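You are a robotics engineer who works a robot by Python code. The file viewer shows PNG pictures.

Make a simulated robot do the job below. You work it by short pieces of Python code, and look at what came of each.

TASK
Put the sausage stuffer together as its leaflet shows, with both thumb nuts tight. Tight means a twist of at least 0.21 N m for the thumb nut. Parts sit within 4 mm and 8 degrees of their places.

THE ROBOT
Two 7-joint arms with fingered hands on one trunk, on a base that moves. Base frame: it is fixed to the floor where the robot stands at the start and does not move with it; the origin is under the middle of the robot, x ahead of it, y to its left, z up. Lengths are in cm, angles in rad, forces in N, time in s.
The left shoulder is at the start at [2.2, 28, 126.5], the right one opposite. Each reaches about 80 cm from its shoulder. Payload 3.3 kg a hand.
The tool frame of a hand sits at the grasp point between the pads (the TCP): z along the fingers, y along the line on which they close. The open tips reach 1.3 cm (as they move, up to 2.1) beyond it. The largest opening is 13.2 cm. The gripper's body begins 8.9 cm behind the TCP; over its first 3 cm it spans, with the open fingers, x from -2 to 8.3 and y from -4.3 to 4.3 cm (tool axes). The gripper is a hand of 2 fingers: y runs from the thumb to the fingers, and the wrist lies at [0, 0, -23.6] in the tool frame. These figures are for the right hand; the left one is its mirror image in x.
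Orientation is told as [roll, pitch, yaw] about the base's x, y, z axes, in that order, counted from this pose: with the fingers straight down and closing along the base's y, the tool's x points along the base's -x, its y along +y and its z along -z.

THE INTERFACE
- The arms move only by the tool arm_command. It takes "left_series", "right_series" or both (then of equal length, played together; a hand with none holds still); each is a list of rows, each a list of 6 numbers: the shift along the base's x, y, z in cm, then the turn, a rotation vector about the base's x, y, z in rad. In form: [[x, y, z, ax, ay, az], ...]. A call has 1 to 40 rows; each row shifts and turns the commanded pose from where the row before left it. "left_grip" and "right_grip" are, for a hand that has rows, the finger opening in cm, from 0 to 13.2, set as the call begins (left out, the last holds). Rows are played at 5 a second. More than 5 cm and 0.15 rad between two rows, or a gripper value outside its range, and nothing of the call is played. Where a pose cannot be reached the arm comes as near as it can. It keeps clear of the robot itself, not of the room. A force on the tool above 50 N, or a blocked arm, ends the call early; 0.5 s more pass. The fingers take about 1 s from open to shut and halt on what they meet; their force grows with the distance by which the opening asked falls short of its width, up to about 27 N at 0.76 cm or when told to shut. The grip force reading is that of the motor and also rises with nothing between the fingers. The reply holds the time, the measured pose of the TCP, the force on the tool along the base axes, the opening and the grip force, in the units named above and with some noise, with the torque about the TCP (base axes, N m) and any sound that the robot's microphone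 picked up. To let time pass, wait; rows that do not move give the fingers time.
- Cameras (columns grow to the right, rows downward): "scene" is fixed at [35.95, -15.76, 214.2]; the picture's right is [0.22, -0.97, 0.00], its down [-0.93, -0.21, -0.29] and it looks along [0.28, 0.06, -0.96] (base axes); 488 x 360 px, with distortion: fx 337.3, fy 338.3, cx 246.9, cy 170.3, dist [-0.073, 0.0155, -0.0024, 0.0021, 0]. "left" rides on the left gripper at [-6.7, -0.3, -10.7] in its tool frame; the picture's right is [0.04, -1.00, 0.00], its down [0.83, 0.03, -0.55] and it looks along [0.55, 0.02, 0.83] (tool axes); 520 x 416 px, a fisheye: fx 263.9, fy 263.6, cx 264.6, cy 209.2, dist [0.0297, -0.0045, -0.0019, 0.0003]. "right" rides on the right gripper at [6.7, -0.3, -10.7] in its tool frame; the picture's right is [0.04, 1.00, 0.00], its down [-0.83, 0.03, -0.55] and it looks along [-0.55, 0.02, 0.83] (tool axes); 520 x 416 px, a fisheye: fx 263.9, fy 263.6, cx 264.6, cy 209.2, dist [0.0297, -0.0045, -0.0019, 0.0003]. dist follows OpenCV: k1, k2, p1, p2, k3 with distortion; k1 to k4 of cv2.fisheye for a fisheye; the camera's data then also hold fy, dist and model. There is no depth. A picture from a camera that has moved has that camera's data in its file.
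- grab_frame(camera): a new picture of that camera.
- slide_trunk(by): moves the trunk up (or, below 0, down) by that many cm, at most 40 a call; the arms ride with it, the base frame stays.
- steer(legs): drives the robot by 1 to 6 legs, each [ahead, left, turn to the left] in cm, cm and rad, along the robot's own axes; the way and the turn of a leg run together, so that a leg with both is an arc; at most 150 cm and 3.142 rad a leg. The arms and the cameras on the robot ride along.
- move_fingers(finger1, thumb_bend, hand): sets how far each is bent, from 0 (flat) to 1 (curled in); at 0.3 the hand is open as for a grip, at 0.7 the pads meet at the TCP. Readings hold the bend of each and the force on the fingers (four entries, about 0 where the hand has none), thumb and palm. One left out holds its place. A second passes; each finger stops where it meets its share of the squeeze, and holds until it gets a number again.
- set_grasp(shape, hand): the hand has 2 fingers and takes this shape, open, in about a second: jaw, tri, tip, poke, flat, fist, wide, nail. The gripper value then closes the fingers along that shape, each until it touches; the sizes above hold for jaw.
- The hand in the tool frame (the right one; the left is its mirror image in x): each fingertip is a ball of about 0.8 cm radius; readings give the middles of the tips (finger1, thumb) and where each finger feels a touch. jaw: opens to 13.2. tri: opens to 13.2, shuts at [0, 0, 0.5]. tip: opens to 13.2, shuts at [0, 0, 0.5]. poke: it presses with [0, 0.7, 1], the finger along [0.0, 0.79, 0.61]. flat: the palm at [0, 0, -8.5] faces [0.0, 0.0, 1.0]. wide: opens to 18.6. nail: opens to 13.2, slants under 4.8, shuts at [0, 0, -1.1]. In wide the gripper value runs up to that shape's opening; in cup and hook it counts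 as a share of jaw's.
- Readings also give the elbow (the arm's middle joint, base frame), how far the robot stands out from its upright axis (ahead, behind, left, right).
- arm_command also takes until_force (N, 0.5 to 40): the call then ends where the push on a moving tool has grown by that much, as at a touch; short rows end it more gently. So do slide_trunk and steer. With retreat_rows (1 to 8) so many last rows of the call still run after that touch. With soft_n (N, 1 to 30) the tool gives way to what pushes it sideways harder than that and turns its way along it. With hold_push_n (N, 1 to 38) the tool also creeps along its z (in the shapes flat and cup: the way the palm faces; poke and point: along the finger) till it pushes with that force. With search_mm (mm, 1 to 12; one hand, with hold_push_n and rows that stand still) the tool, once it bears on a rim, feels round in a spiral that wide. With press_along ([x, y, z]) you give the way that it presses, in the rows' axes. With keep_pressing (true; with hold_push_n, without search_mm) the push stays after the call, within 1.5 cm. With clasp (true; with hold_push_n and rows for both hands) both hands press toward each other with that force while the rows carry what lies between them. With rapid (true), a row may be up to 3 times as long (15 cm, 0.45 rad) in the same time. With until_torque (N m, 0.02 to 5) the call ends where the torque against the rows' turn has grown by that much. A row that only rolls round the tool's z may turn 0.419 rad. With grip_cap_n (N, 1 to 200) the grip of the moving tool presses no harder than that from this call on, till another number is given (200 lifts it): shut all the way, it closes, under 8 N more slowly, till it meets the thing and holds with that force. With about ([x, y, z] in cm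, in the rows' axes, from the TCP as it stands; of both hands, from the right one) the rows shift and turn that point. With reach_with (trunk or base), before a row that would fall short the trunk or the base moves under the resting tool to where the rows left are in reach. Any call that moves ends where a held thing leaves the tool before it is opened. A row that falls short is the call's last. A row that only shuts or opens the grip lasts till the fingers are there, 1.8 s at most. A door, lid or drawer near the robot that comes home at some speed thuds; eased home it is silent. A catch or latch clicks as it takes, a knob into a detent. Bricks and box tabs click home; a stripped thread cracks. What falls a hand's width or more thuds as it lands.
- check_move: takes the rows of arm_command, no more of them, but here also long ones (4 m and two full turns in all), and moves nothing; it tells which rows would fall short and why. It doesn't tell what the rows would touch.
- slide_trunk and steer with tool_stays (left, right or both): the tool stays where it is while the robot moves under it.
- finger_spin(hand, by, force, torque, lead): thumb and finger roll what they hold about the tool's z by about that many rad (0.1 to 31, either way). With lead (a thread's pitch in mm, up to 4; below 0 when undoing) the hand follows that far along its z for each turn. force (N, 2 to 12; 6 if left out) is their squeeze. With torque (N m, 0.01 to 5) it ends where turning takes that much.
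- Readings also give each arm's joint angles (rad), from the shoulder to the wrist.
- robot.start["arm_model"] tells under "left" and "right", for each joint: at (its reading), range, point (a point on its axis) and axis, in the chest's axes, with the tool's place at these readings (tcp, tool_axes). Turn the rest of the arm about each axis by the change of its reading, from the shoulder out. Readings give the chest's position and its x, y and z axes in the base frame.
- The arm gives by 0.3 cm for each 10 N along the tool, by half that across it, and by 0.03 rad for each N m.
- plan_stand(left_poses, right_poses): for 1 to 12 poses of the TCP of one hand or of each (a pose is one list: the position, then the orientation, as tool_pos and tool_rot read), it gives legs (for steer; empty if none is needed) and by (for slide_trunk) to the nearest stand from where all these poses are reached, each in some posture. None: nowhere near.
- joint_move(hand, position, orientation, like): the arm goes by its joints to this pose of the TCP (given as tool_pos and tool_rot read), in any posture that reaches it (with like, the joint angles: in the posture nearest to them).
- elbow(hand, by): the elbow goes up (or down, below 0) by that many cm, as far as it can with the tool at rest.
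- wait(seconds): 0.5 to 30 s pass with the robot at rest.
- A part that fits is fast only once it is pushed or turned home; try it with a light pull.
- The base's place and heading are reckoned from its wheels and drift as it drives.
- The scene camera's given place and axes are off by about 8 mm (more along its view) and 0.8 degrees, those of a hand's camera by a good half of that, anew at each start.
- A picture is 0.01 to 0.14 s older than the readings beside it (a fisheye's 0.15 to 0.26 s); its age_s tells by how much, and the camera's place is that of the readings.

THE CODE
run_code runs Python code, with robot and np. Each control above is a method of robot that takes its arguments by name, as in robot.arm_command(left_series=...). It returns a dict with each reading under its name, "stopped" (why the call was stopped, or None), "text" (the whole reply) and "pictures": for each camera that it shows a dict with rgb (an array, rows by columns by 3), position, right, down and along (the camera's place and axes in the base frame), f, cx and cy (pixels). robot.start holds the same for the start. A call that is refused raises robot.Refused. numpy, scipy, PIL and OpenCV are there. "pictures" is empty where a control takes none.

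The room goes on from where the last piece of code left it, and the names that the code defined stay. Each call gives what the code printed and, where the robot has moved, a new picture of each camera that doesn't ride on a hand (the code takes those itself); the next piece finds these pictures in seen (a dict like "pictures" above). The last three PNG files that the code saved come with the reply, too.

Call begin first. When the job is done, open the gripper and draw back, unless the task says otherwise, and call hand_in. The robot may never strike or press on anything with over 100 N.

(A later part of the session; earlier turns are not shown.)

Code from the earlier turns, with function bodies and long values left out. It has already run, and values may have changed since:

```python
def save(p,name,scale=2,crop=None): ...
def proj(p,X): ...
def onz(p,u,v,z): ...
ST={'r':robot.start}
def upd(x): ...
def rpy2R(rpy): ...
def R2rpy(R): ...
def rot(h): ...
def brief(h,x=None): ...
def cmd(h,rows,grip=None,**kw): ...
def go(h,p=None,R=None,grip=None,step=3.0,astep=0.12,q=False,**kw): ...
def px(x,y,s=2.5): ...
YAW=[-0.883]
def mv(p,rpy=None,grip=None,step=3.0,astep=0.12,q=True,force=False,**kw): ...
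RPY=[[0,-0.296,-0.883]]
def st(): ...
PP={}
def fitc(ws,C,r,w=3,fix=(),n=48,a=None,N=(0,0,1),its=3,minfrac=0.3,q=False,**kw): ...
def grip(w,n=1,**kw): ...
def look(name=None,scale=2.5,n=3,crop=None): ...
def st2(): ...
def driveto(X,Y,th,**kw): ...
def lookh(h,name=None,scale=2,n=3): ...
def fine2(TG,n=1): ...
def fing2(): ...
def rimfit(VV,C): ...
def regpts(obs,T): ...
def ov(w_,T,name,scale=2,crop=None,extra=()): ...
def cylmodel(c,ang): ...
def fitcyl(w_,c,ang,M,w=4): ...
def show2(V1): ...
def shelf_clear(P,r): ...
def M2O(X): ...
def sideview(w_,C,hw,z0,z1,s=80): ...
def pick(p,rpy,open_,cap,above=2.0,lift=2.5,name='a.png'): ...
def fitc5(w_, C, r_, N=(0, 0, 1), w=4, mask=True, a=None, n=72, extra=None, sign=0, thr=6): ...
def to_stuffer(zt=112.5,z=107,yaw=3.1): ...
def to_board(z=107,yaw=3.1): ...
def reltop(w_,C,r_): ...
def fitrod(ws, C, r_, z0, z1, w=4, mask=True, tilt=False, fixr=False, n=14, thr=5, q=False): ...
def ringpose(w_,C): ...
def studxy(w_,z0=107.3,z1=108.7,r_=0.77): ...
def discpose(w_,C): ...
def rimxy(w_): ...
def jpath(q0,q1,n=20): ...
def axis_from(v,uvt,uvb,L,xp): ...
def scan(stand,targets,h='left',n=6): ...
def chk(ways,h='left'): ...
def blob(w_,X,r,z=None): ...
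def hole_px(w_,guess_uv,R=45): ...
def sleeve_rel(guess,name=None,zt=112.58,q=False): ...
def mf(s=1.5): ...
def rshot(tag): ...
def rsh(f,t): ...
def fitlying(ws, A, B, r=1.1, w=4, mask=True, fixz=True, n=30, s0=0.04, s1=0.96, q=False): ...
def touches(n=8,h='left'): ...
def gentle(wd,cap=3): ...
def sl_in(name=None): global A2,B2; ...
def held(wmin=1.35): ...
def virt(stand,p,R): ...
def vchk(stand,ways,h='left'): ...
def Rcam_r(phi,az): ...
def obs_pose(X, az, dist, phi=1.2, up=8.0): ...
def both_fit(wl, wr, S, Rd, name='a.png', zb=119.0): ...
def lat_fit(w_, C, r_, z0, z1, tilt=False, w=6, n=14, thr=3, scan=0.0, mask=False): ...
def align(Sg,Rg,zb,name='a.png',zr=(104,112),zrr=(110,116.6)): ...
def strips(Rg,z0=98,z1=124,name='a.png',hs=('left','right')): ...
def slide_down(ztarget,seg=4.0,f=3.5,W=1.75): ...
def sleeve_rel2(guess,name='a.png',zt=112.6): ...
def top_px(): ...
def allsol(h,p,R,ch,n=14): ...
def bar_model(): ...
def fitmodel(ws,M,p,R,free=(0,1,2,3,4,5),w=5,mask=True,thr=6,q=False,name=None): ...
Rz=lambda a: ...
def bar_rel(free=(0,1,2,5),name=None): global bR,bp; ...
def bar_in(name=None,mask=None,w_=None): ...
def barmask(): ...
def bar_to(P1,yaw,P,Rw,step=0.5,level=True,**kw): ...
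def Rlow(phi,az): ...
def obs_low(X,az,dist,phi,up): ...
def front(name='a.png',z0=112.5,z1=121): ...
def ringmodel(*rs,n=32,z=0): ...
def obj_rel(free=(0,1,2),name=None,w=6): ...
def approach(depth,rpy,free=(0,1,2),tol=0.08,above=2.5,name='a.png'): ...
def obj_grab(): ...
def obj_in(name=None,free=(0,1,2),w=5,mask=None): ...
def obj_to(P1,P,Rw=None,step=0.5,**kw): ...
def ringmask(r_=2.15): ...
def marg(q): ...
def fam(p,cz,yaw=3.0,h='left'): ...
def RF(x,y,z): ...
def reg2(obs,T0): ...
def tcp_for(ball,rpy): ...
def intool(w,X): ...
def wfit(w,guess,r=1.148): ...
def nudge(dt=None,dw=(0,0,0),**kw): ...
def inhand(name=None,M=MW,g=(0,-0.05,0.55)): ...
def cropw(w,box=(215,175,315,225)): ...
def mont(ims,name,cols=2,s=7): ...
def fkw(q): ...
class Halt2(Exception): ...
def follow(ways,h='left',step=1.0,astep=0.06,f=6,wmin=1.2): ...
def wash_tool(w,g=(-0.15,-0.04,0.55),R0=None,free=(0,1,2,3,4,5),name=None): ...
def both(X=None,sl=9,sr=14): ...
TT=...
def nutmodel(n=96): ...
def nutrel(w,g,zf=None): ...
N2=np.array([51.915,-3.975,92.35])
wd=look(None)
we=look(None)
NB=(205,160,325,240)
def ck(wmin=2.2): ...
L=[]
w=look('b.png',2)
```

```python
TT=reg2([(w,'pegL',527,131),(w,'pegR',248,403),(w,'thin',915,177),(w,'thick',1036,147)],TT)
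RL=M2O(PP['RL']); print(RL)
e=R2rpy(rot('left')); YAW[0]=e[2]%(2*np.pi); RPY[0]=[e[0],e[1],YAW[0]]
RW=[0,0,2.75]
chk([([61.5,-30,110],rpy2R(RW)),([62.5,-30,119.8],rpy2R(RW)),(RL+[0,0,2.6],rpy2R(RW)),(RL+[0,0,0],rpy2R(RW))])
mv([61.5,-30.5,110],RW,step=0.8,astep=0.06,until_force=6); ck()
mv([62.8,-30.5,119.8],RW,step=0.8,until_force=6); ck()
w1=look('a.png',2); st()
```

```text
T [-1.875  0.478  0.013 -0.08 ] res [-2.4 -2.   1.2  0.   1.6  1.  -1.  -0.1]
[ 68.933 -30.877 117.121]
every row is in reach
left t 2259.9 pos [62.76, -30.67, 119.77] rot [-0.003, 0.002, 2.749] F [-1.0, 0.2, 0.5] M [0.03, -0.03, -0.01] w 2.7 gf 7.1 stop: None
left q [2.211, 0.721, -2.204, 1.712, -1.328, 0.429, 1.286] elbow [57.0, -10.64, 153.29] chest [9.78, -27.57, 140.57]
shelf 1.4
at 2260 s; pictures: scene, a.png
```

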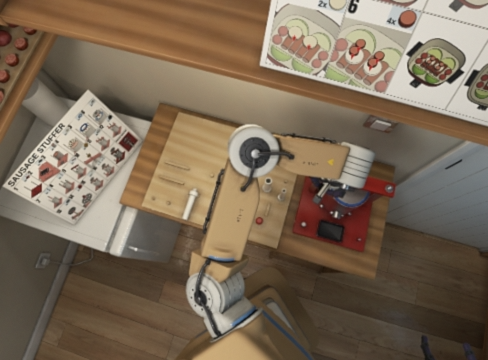

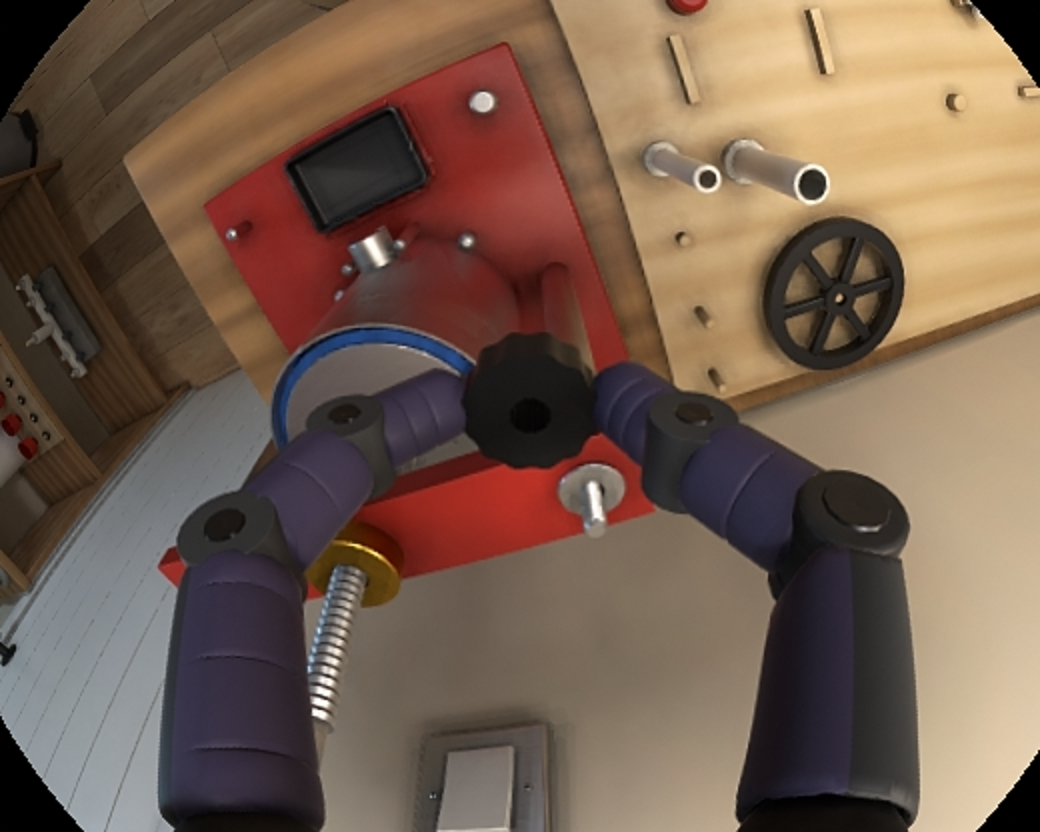

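```python
g=onz(w1,*px(592,490,2),115.5); print(g, onz(w1,*px(595,528,2),117.15))
mv([65.5,-30.3,119.7],RW,step=0.8,until_force=5); ck()
w2=look('a.png',2); st()
c=fitc([w1],g,1.148,fix=(3,))
for az,d_,phi in ((1.18,30,1.0),(1.0,30,1.0),(0.9,28,1.0),(0.7,28,1.0),(0.7,26,1.0)):
    P,R=obs_low(RL,az,d_,phi,0.0)
    print(az,d_,phi,P.round(1),end=' '); chk([(P,R)],'right')
```

```text
[ 69.063 -31.089 115.5  ] [ 69.215 -31.217 117.15 ]
left t 2262.1 pos [65.63, -30.2, 119.81] rot [-0.003, 0.002, 2.749] F [0.3, -0.3, 0.1] M [0.0, 0.02, -0.02] w 2.7 gf 7.2 stop: None
left q [2.197, 0.712, -2.244, 1.583, -1.33, 0.45, 1.161] elbow [56.92, -10.9, 153.25] chest [9.79, -27.57, 140.57]
shelf 1.5
[ 68.843 -31.051 115.772   1.148] views 1 pts 45 mad 0.22
1.18 30 1.0 [ 62.  -46.8 117. ] right hand would fall short: row 1 (row 1: the arm would meet the robot's body; short by 10.3 cm and 0.297 rad; no clear posture reaches the last pose from here; it does with the base 20.0 cm ahead and 0.0 to the left; with reach_with the robot looks for a place from which the rows are in reach)
1.0 30 1.0 [ 59.3 -45.3 117. ] right hand would fall short: row 1 (row 1: the arm is stretched; short by 4.5 cm and 0.105 rad; no clear posture reaches the last pose from here; it does with the base 10.0 cm ahead and 0.0 to the left; it does with the tool turned by [-0.157, -0.244, -0.436] rad about the base axes; with reach_with the robot looks for a place from which the rows are in reach)
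0.9 28 1.0 [ 59.1 -42.7 117. ] right hand would fall short: row 1 (row 1: the arm would meet the robot's body; short by 3.4 cm and 0.07 rad; no clear posture reaches the last pose from here; it does with the base 10.0 cm ahead and 0.0 to the left; it does with the tool turned by [-0.175, -0.227, -0.436] rad about the base axes; with reach_with the robot looks for a place from which the rows are in reach)
0.7 28 1.0 [ 57.  -40.6 117. ] every row is in reach
0.7 26 1.0 [ 58.5 -39.3 117. ] right hand would fall short: row 1 (row 1: the arm would meet the robot's body; short by 2.5 cm and 0.035 rad; no clear posture reaches the last pose from here; it does with the base 10.0 cm ahead and 0.0 to the left; it does with the tool turned by [-0.105, -0.087, -0.227] rad about the base axes; with reach_with the robot looks for a place from which the rows are in reach)
at 2262 s; pictures: scene, a.png
```

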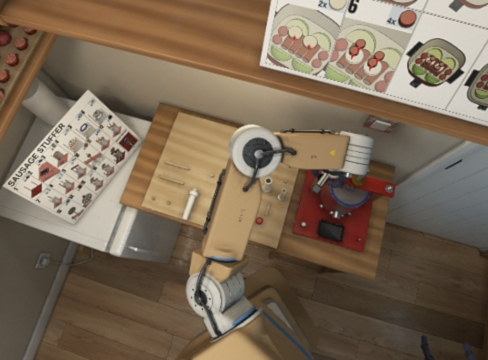

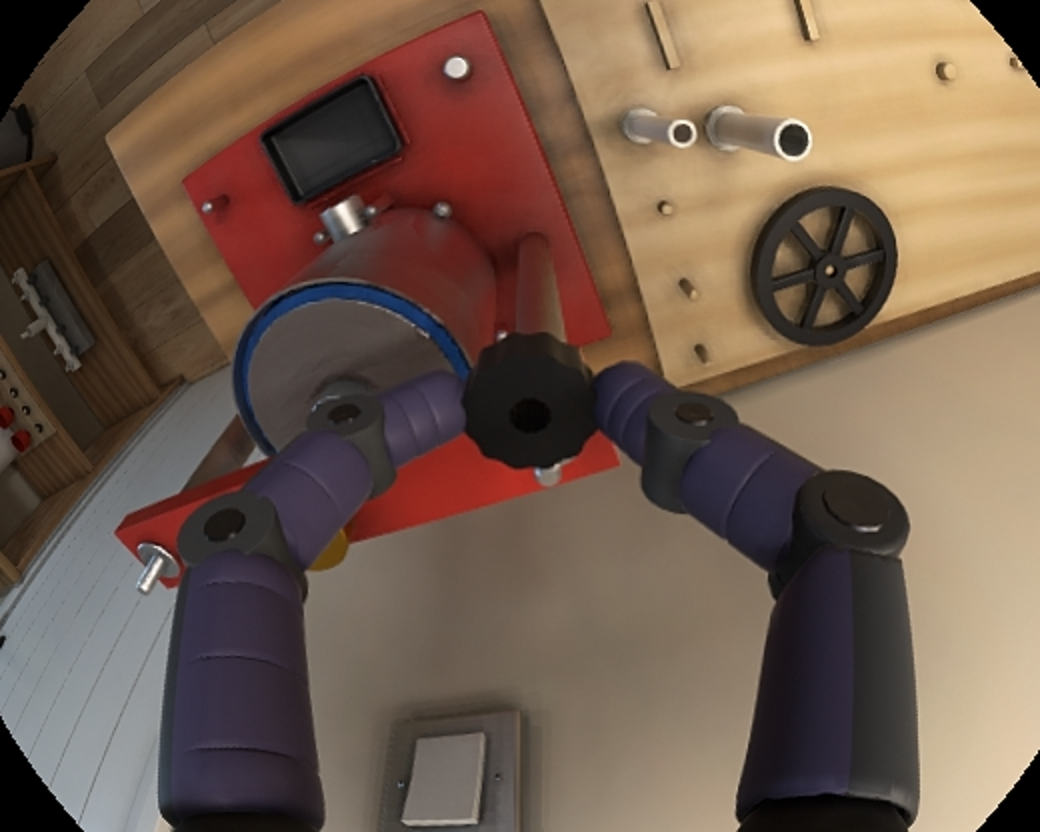

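```python
RL=np.array([69.05,-31.15,117.2])
P,R=obs_low(RL,0.70,28.5,1.0,0.0); P2,R2=obs_low(RL,0.70,38,1.0,0.0)
chk([(P2,R2),(P,R)],'right')
go('right',P2,R2); go('right',P,R,until_force=8)
RW=[0,0,2.3]; Rw=rpy2R(RW)
mv(RL+[0,0,2.3]+2.0*Rw[:,0],RW,step=0.8,astep=0.06,until_force=5); ck()
w3=look('a.png',2); v3=lookh('right','b.png',2); st()
```

```text
every row is in reach
right t 2265.7 pos [49.41, -47.55, 117.28] rot [0.002, -1.003, 0.697] F [0.3, -0.2, -0.5] M [0.02, 0.0, 0.01] w 10.03 gf 0.1 stop: None
right t 2270.6 pos [56.77, -40.79, 117.01] rot [-0.01, -0.998, 0.708] F [0.2, 0.8, 0.2] M [0.01, 0.0, 0.0] w 10.03 gf 0.0 stop: None
left t 2275.3 pos [70.35, -32.8, 119.58] rot [0.007, 0.006, 2.298] F [-0.2, -0.2, -0.4] M [0.0, 0.02, 0.04] w 2.7 gf 7.1 stop: None
left q [2.131, 0.536, -2.388, 1.222, -1.248, 0.614, 0.532] elbow [56.12, -16.03, 152.82] chest [9.99, -27.43, 140.37]
shelf 2.2
at 2275 s; pictures: scene, a.png, b.png
```

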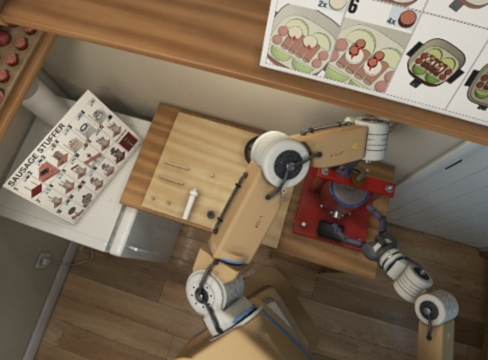

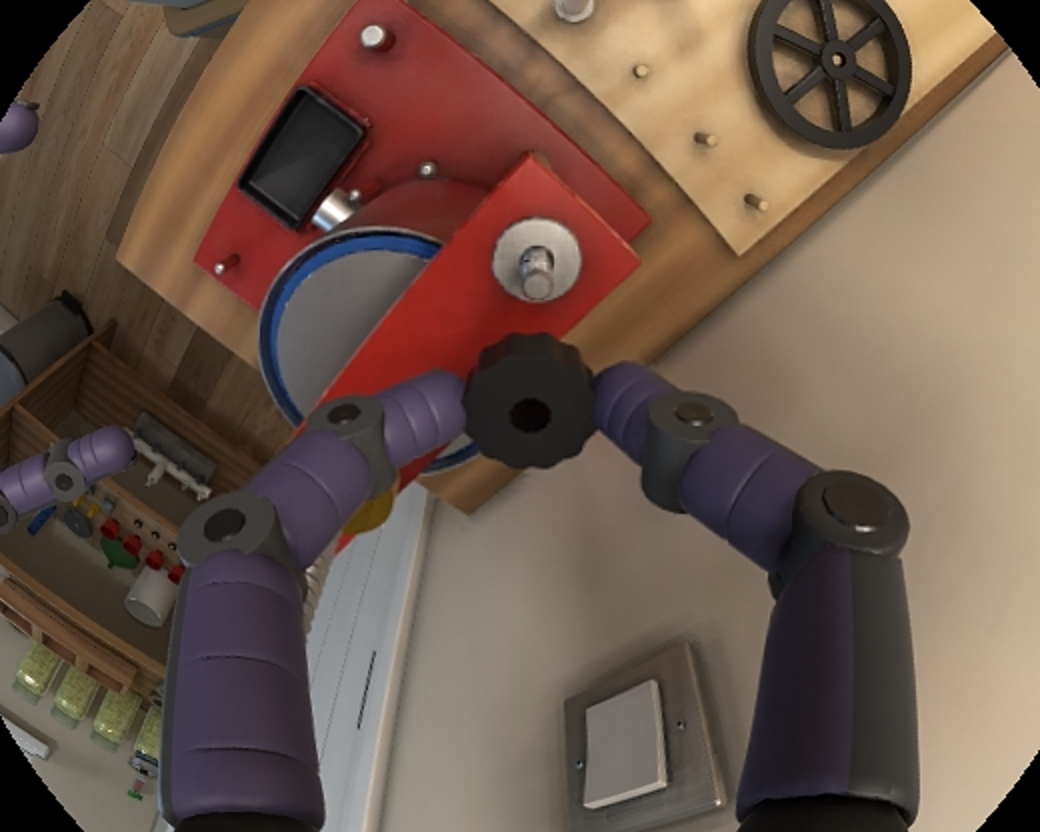

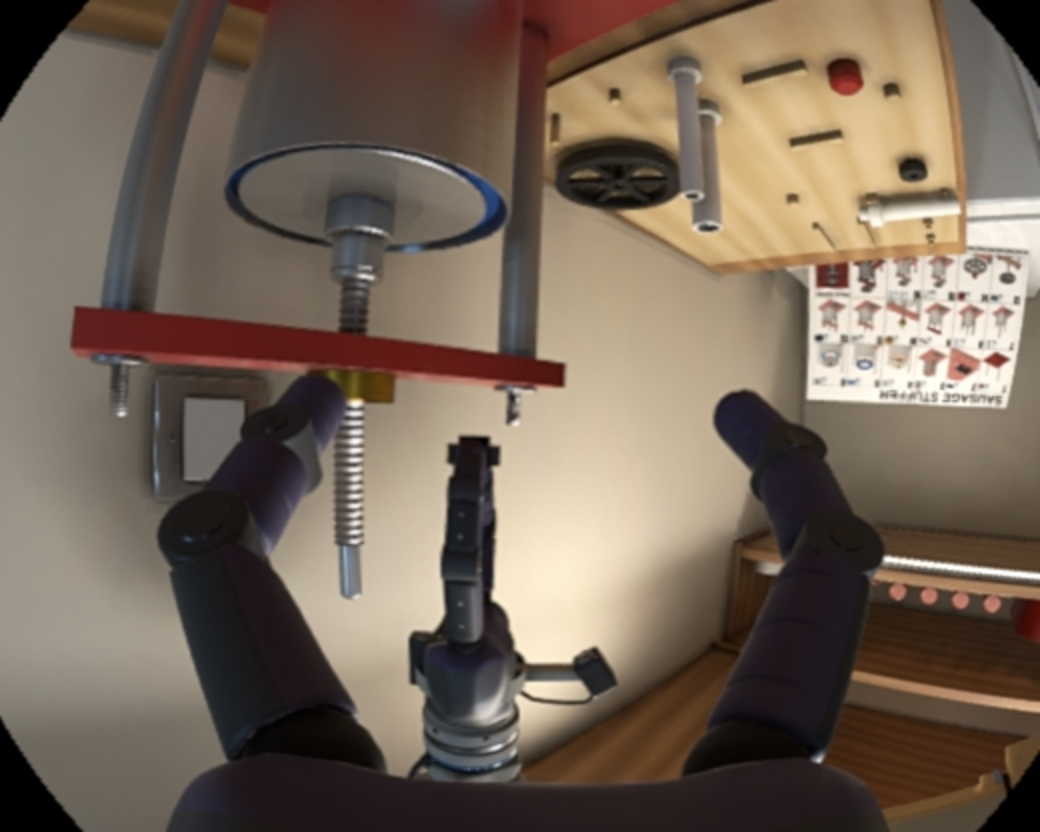

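```python
save(w3,'a.png',8,crop=(215,95,315,240))
u=np.array(proj(v3,RL)).reshape(2); print(u)
save(v3,'b.png',16,crop=(215,185,285,240))
cw=fitc([w3],[RL[0],RL[1],115.6],1.148,fix=(3,)); print(intool(w3,cw))
cr=fitc([w3],[cw[0],cw[1],cw[2]+1.85],0.30,fix=(2,3),w=2); print(intool(w3,cr))
cn=fitc([w3],w3['tp']+w3['tR']@np.array([0.03,-0.06,-0.05]),0.42,fix=(2,3),w=2); print(intool(w3,cn))
```

```text
[255.345 208.07 ]
[ 69.206 -31.116 115.361   1.148] views 1 pts 48 mad 0.15
[-2.051 -0.301  4.205]
[ 69.221 -31.172 117.211   0.3  ] views 1 pts 47 mad 0.29
[-1.988 -0.262  2.355]
[ 70.38  -32.813 119.63    0.42 ] views 1 pts 48 mad 0.15
[ 0.022 -0.02  -0.05 ]
at 2275 s; pictures: a.png, b.png
```

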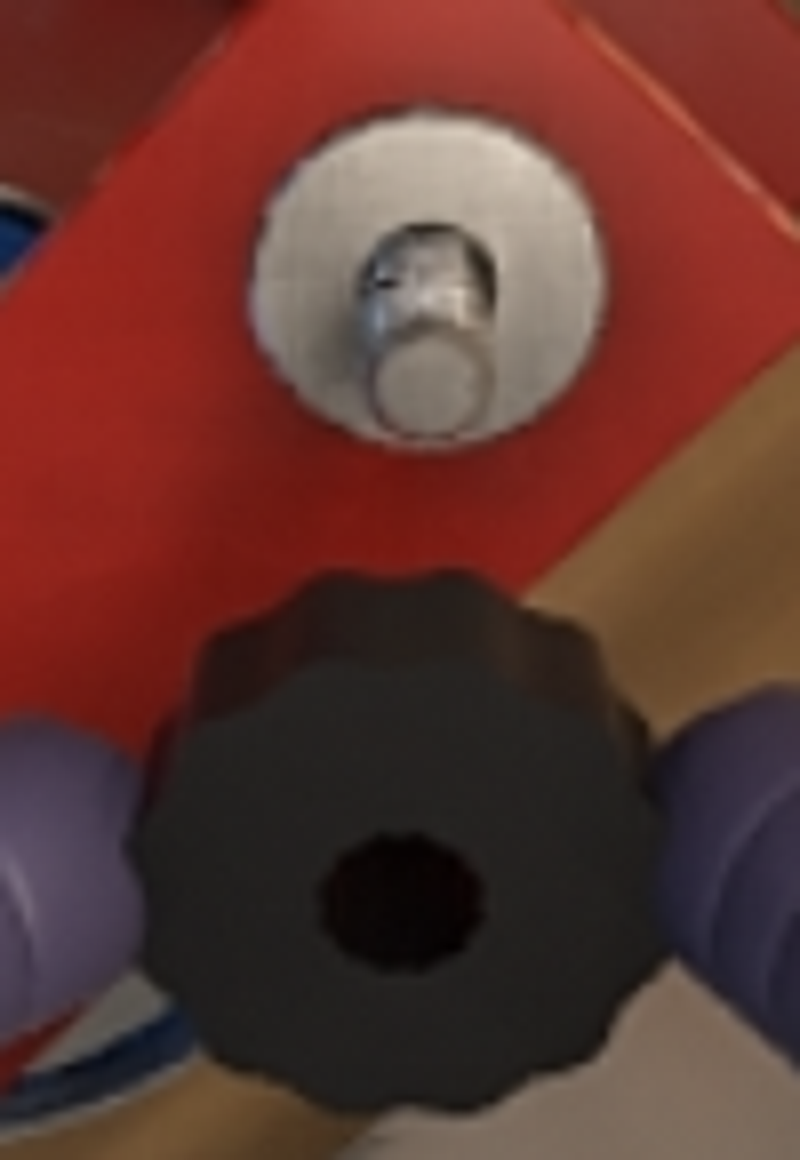

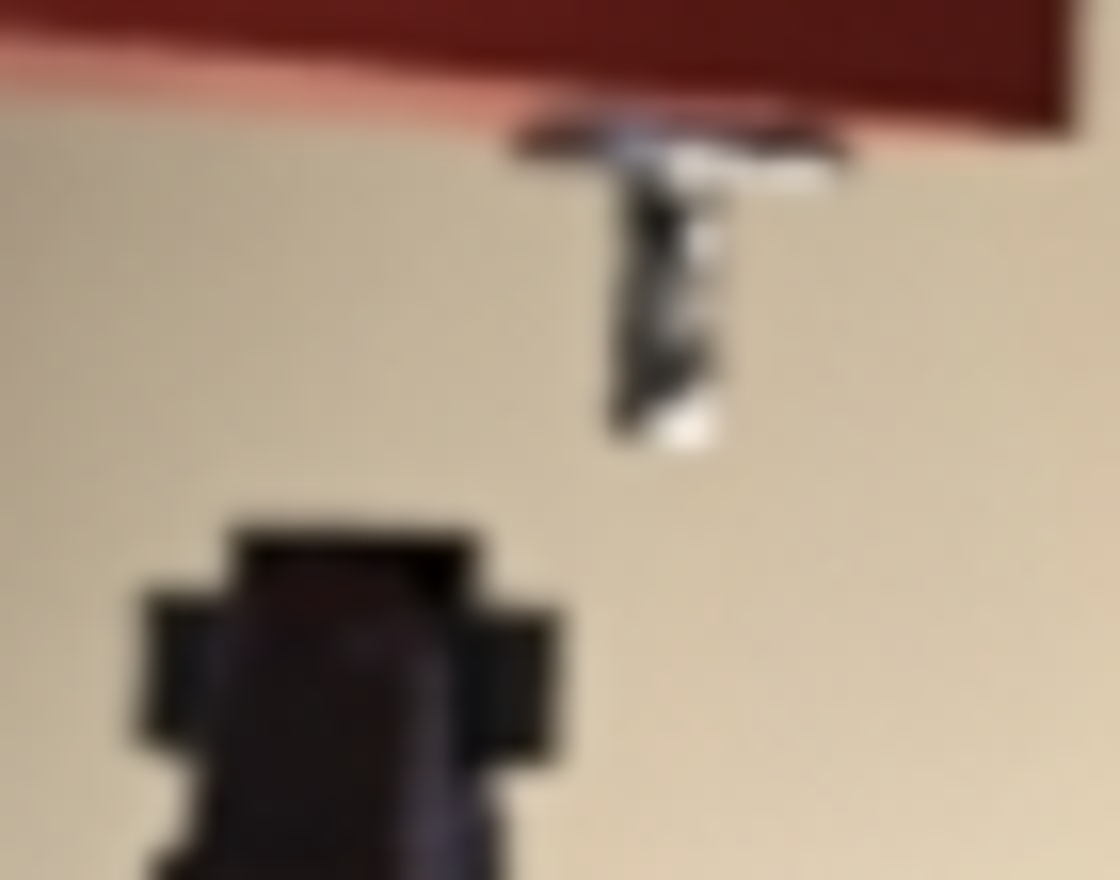

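```python
def nutviews(Rod,zw=None,sr=16):
    w=look(None); v=lookh('right',None)
    save(w,'a.png',8,crop=(205,125,325,245))
    u=np.array(proj(v,Rod)).reshape(2); save(v,'b.png',sr,crop=(int(u[0]-35),int(u[1]-25),int(u[0]+35),int(u[1]+30)))
    print('tp',w['tp'],'u',u)
    return w,v
dd=rot('left')@np.array([-2.05,-0.24,0])+[0,0,-0.2]
cmd('left',[list(dd/4)+[0,0,0]]*4+[[0]*6],until_force=3)
w4,v4=nutviews(RL)
cw=fitc([w4],[69.2,-31.12,115.36],1.148,fix=(2,3),a=None,w=2,minfrac=0.1); print(intool(w4,cw))
```

```text
tp [ 69.06 -31.3  119.42] u [255.359 208.162]
[ 69.211 -31.129 115.36    1.148] views 1 pts 29 mad 0.23
[-0.015 -0.235  4.06 ]
at 2278 s; pictures: scene, a.png, b.png
```

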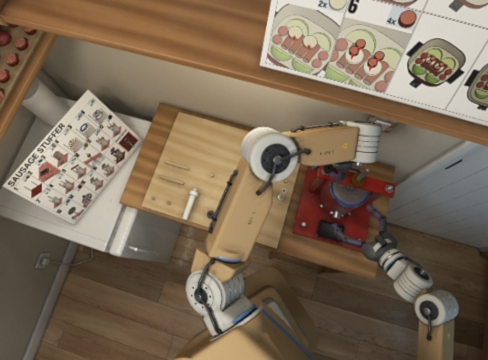

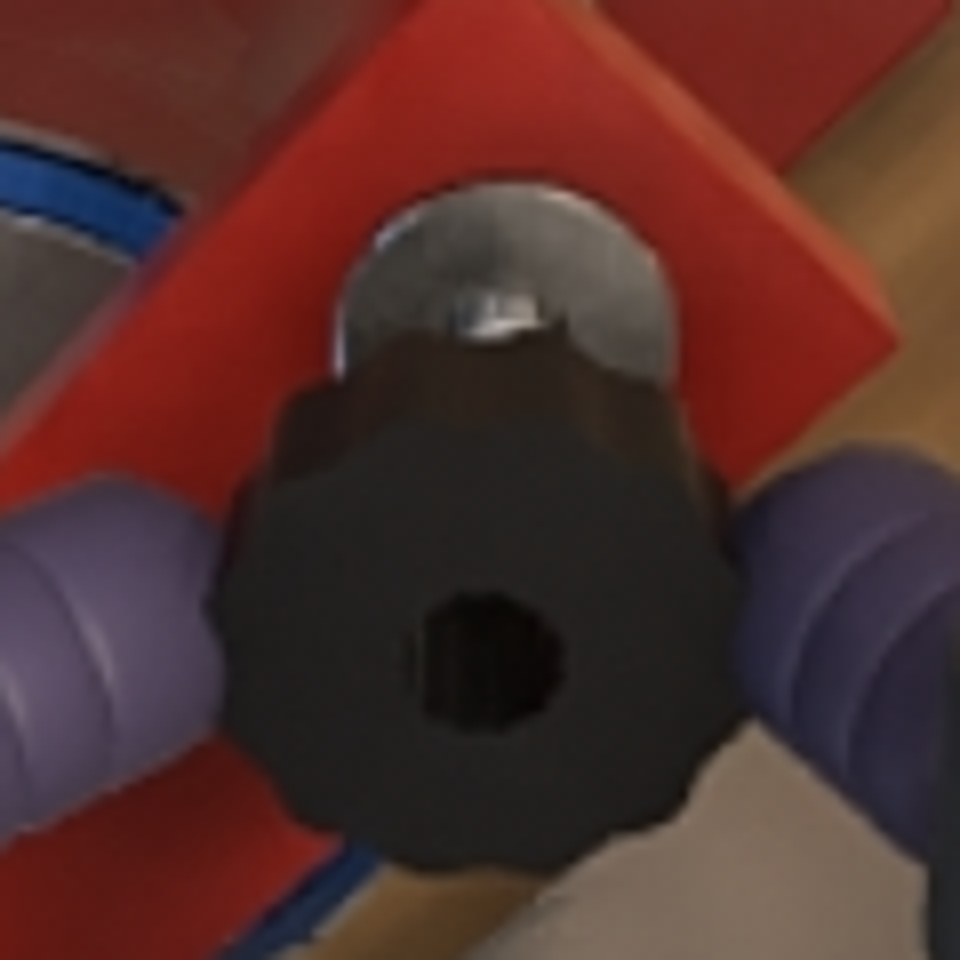

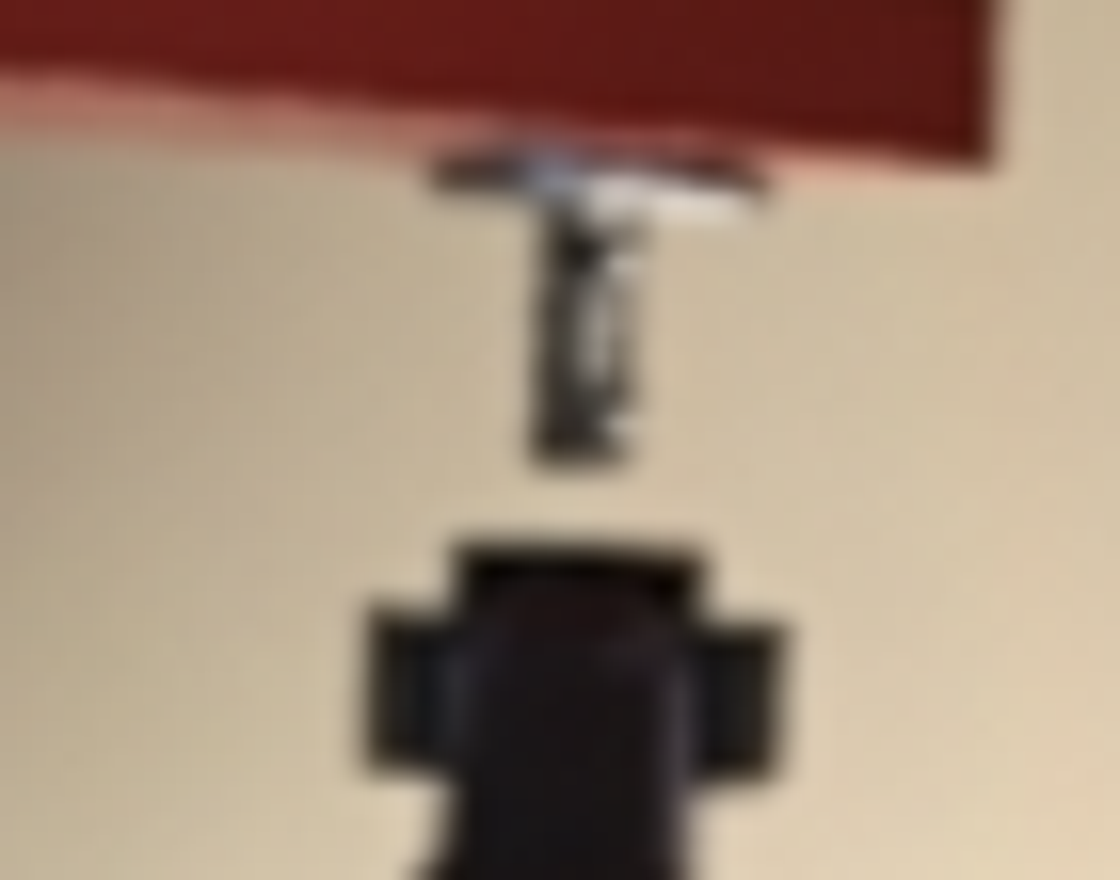

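```python
nudge([0,-0.17,0],[0,0,-0.25],until_force=2.5)
w4,v4=nutviews(RL)
cw=fitc([w4],[69.2,-31.12,115.36],1.148,fix=(2,3),a=None,w=2,minfrac=0.1); print(intool(w4,cw))
cn=fitc([w4],w4['tp']+w4['tR']@np.array([0.03,-0.03,-0.05]),0.42,fix=(2,3),w=2); print(intool(w4,cn))
```

```text
tp [ 69.21 -31.12 119.23] u [255.355 208.078]
[ 69.255 -31.051 115.36    1.148] views 1 pts 26 mad 0.28
[-0.013 -0.091  3.87 ]
[ 69.213 -31.019 119.28    0.42 ] views 1 pts 39 mad 0.2
[-0.074 -0.069 -0.05 ]
at 2279 s; pictures: scene, a.png, b.png
```

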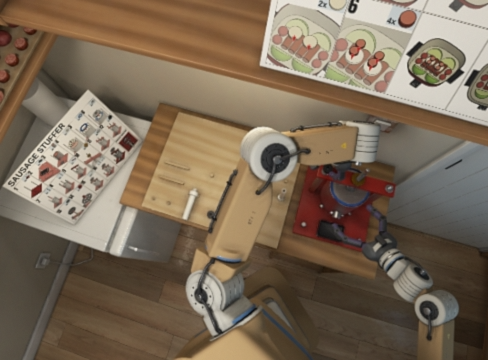

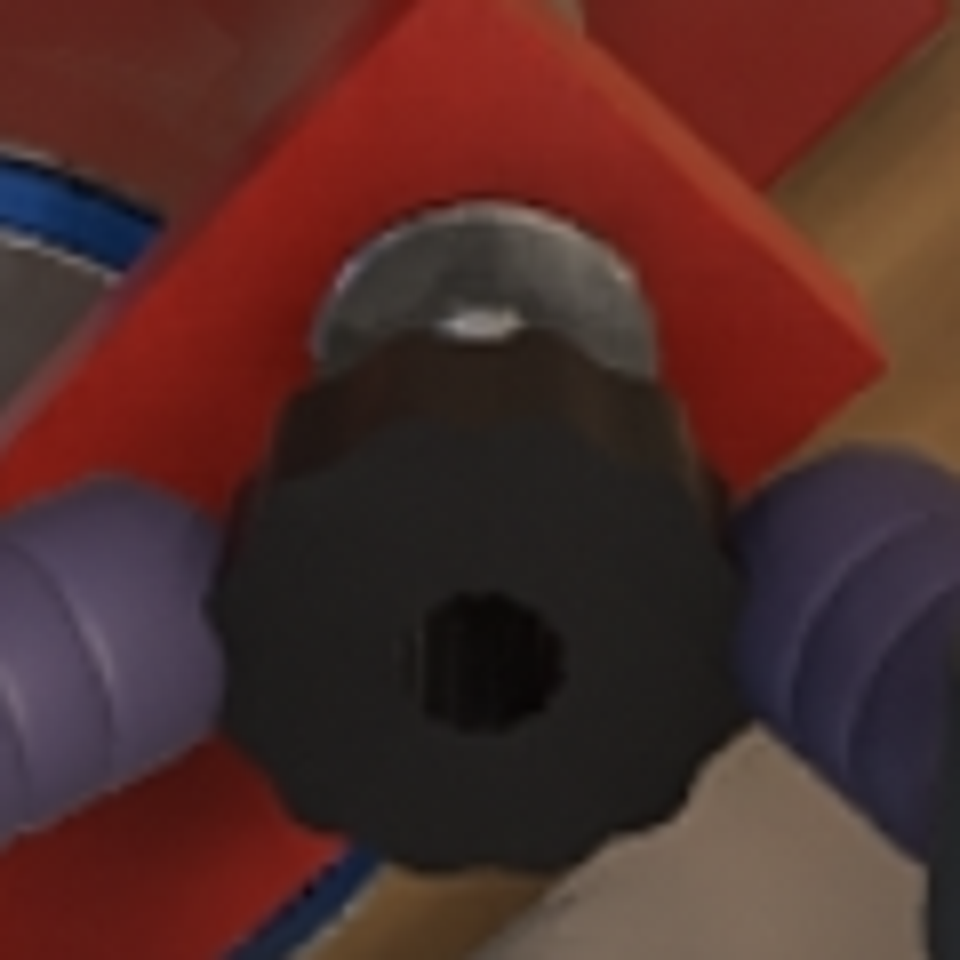

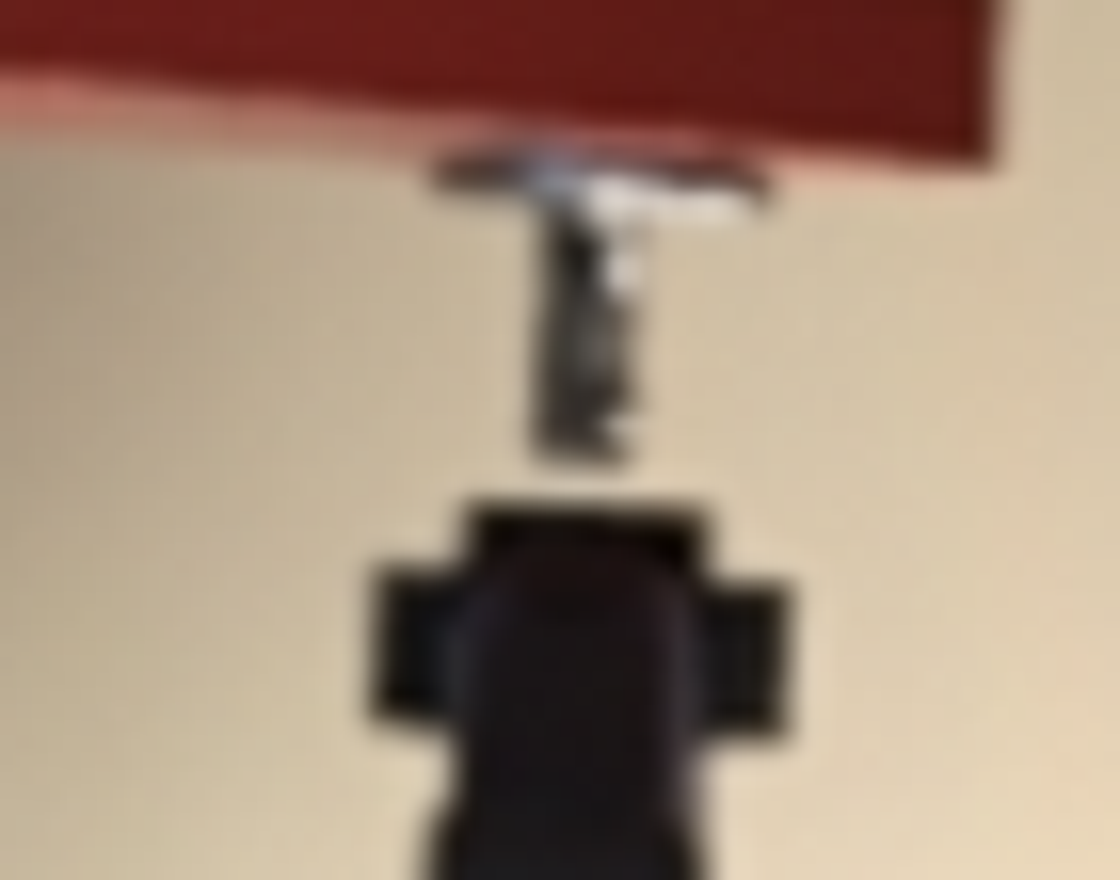

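```python
nudge([0.04,-0.03,0])
r=cmd('left',[[0,0,-0.08,0,0,0]]*14,until_force=2.5); brief('left'); print(r['text'][-300:])
touches(2)
w4,v4=nutviews(RL)
```

```text
left t 2282.9 pos [69.22, -31.08, 118.1] rot [0.003, -0.002, 2.3] F [-0.9, -0.6, 0.7] M [-0.01, 0.02, 0.03] w 2.68 gf 7.6 stop: None
e tool's z of: [3.665, -2.443]
trunk travel left (down, up): [-68.8, 7.3]
robot x, y, heading: [9.6, -26.97, -0.784]
stands out: [50.4, 29.2, 51.2, 34.2]
chest position: [9.96, -27.43, 140.37]
chest axes: [[0.7075, -0.7067, -0.0051], [0.7067, 0.7075, -0.0018], [0.0049, -0.0023, 1.0]]
stops so far: 1
touch [[-0.05, 1.44, 0.52], [-0.03, -1.46, 0.4]] tips [[-0.02, 2.07, 0.48], [0.04, -2.11, 0.46]] w 2.68 ff 6.5 5.5 F [-0.96, -0.72, 0.14]
tp [ 69.22 -31.08 118.07] u [255.313 208.067]
at 2285 s; pictures: scene, a.png, b.png
```

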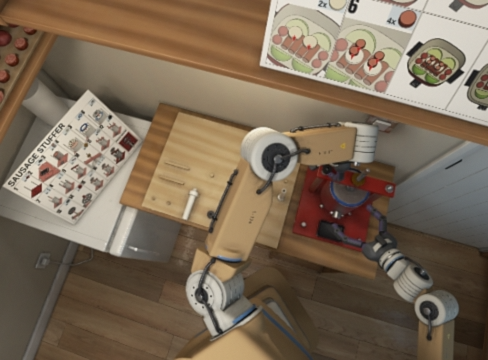

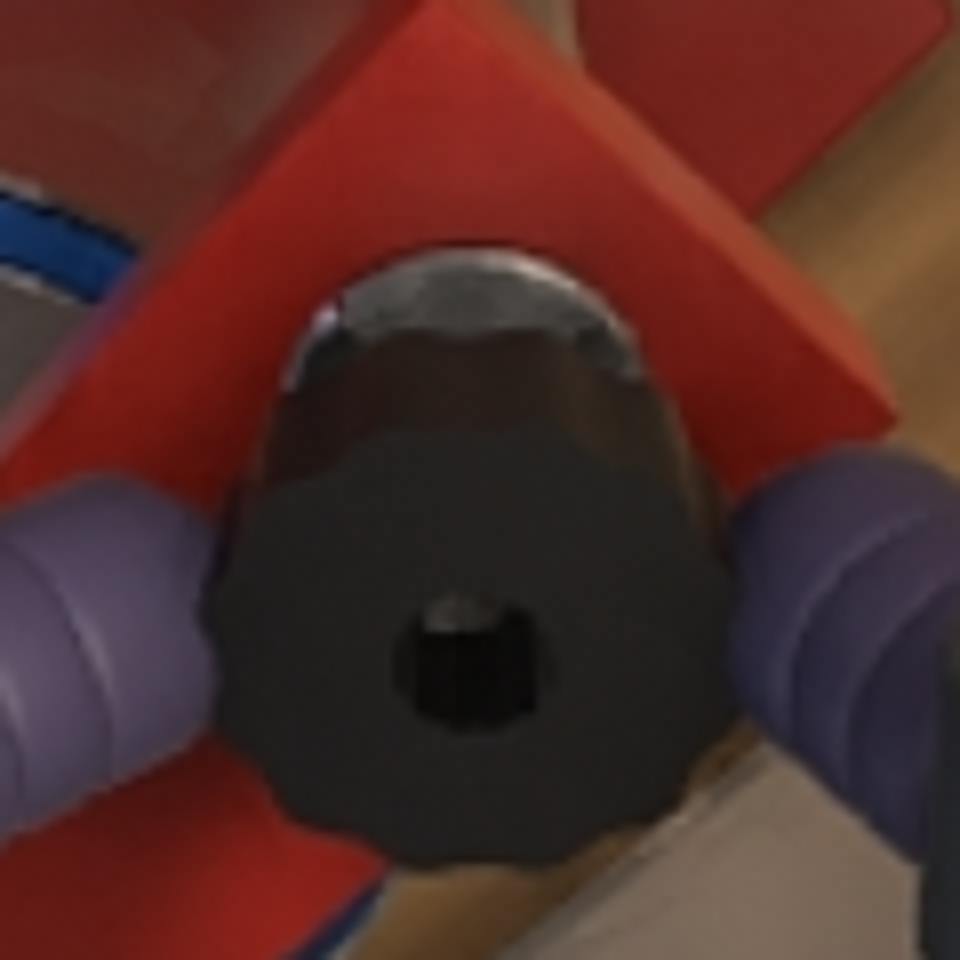

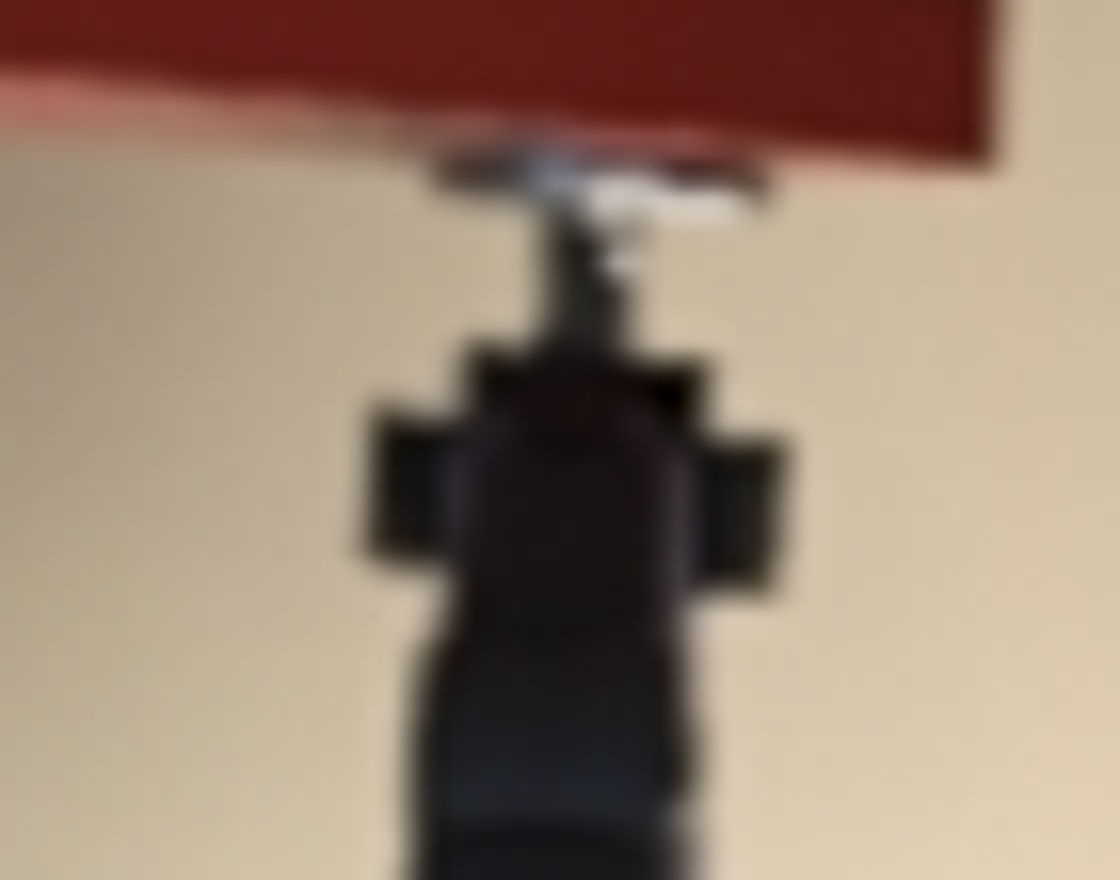

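```python
nudge([-0.02,0.07,0])
r=cmd('left',[[0,0,-0.08,0,0,0]]*14,until_force=2.5); brief('left'); print(r['text'][-200:])
touches(2)
w4,v4=nutviews(RL)
```

```text
left t 2288.0 pos [69.26, -31.31, 117.53] rot [0.003, -0.002, 2.3] F [-0.5, -1.1, 1.5] M [-0.01, 0.0, 0.01] w 2.68 gf 7.0 stop: stopped in row 10 (left hand): the force on the tool changed by as much as was asked; the commanded pose now lies on the row's line, as far along as the tool got
[0.005, -0.0023, 1.0]]
stops so far: 1
stopped in row 10 (left hand): the force on the tool changed by as much as was asked; the commanded pose now lies on the row's line, as far along as the tool got
touch [[0.04, 1.42, 0.52], [0.01, -1.49, 0.4]] tips [[-0.02, 2.07, 0.48], [0.04, -2.11, 0.46]] w 2.68 ff 6.3 5.6 F [-0.53, -0.95, 0.52]
tp [ 69.27 -31.31 117.53] u [255.355 208.057]
at 2290 s; pictures: scene, a.png, b.png
```

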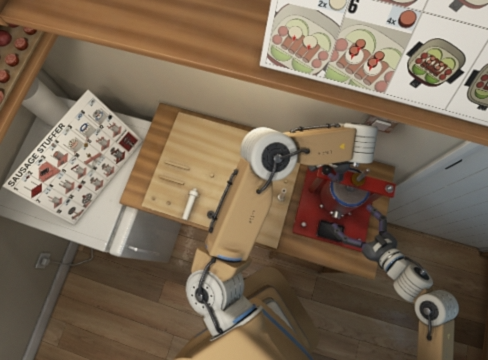

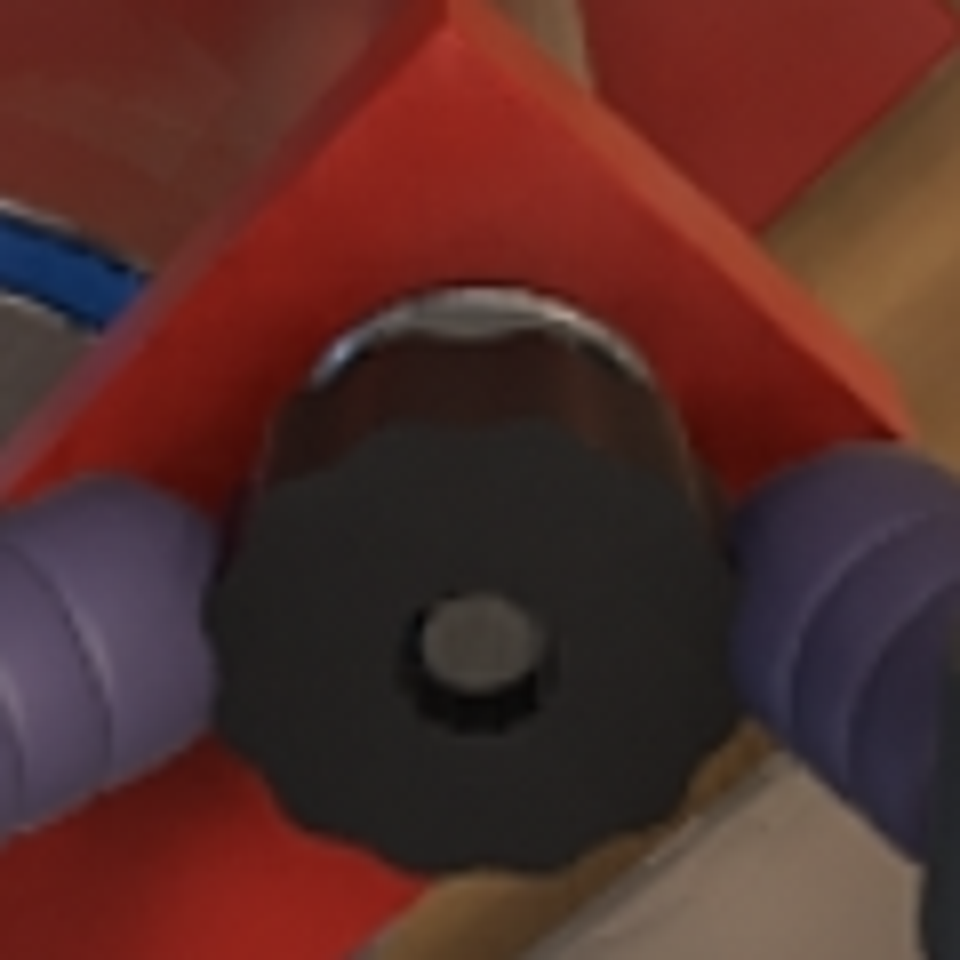

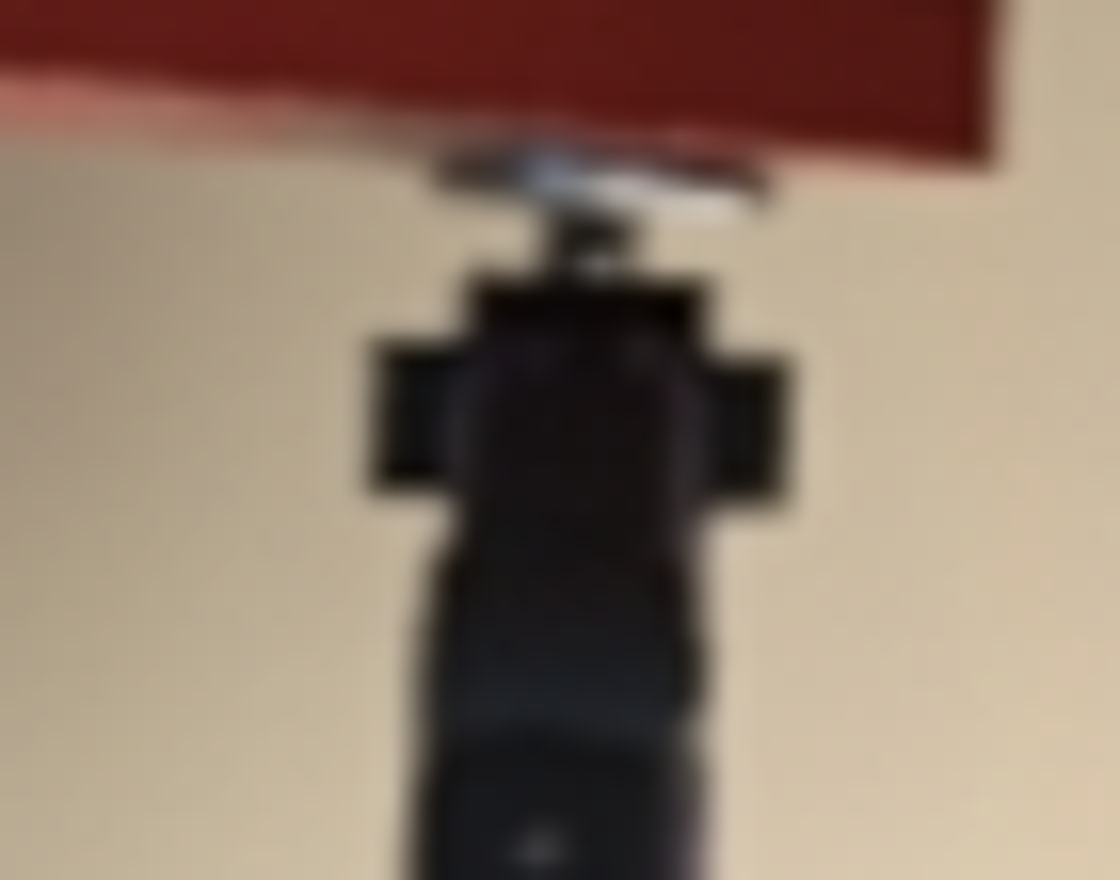

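```python
def mom(n=3):
    M=[];F=[]
    for i in range(n):
        upd(robot.wait(seconds=0.5)); M.append(ST['r']['left_moment']); F.append(ST['r']['left_mean force'])
    return np.mean(F,0).round(2),np.mean(M,0).round(3)
def turn(a,pitch=0.125,stp=0.2,**kw):
    n=int(np.ceil(abs(a)/stp)); 
    r=cmd('left',[[0,0,-pitch*a/n/2/np.pi,0,0,-a/n]]*n,**kw)
    print('turn',a,'pos',r['left_tool_pos'],'yaw',r['left_tool_rot'][2],'q7',r['left_joint angles'][6],'F',r['left_ft_force'],'M',r['left_moment'],'w',r['left_width'],r['left_finger forces'][0],r['left_finger forces'][4],r['stopped'],[l for l in r['text'].split('\n') if 'heard' in l])
    return r
for i in range(4):
    r=turn(0.79,until_torque=0.12); print(mom(2))
    if r['stopped']: break
w4,v4=nutviews(RL); st()
```

```text
turn 0.79 pos [69.22, -31.07, 117.5] yaw 1.512 q7 -0.187 F [-0.5, -0.1, 2.0] M [0.01, -0.01, 0.04] w 2.68 6.1 5.9 None []
(array([-0.48, -0.06,  1.77]), array([ 0.005, -0.015,  0.035]))
turn 0.79 pos [69.27, -31.09, 117.49] yaw 0.724 q7 -0.974 F [-0.6, 1.6, 2.2] M [0.05, 0.0, 0.07] w 2.67 7.1 5.2 None []
(array([-0.66,  2.12,  1.54]), array([ 0.035, -0.015,  0.02 ]))
turn 0.79 pos [69.26, -31.05, 117.43] yaw -0.07 q7 -1.761 F [1.0, 0.4, 0.8] M [0.01, -0.02, 0.05] w 2.68 6.3 5.5 None []
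(array([ 2.36,  0.36, -0.32]), array([ 0.035, -0.005,  0.04 ]))
turn 0.79 pos [69.25, -31.08, 117.44] yaw -0.863 q7 -2.543 F [1.6, 1.1, -1.1] M [0.02, -0.02, 0.05] w 2.64 6.7 5.0 None []
(array([ 0.94, -0.06, -0.36]), array([-0.015, -0.045,  0.025]))
tp [ 69.25 -31.07 117.43] u [255.409 208.174]
left t 2299.8 pos [69.25, -31.07, 117.43] rot [0.002, 0.002, -0.858] F [0.7, -0.4, -0.1] M [-0.03, -0.02, 0.04] w 2.64 gf 6.5 stop: None
left q [2.142, 0.614, -2.386, 1.381, -1.204, 0.529, -2.539] elbow [57.01, -13.5, 152.32] chest [10.09, -27.47, 140.55]
shelf 1.8
at 2300 s; pictures: scene, a.png, b.png
```

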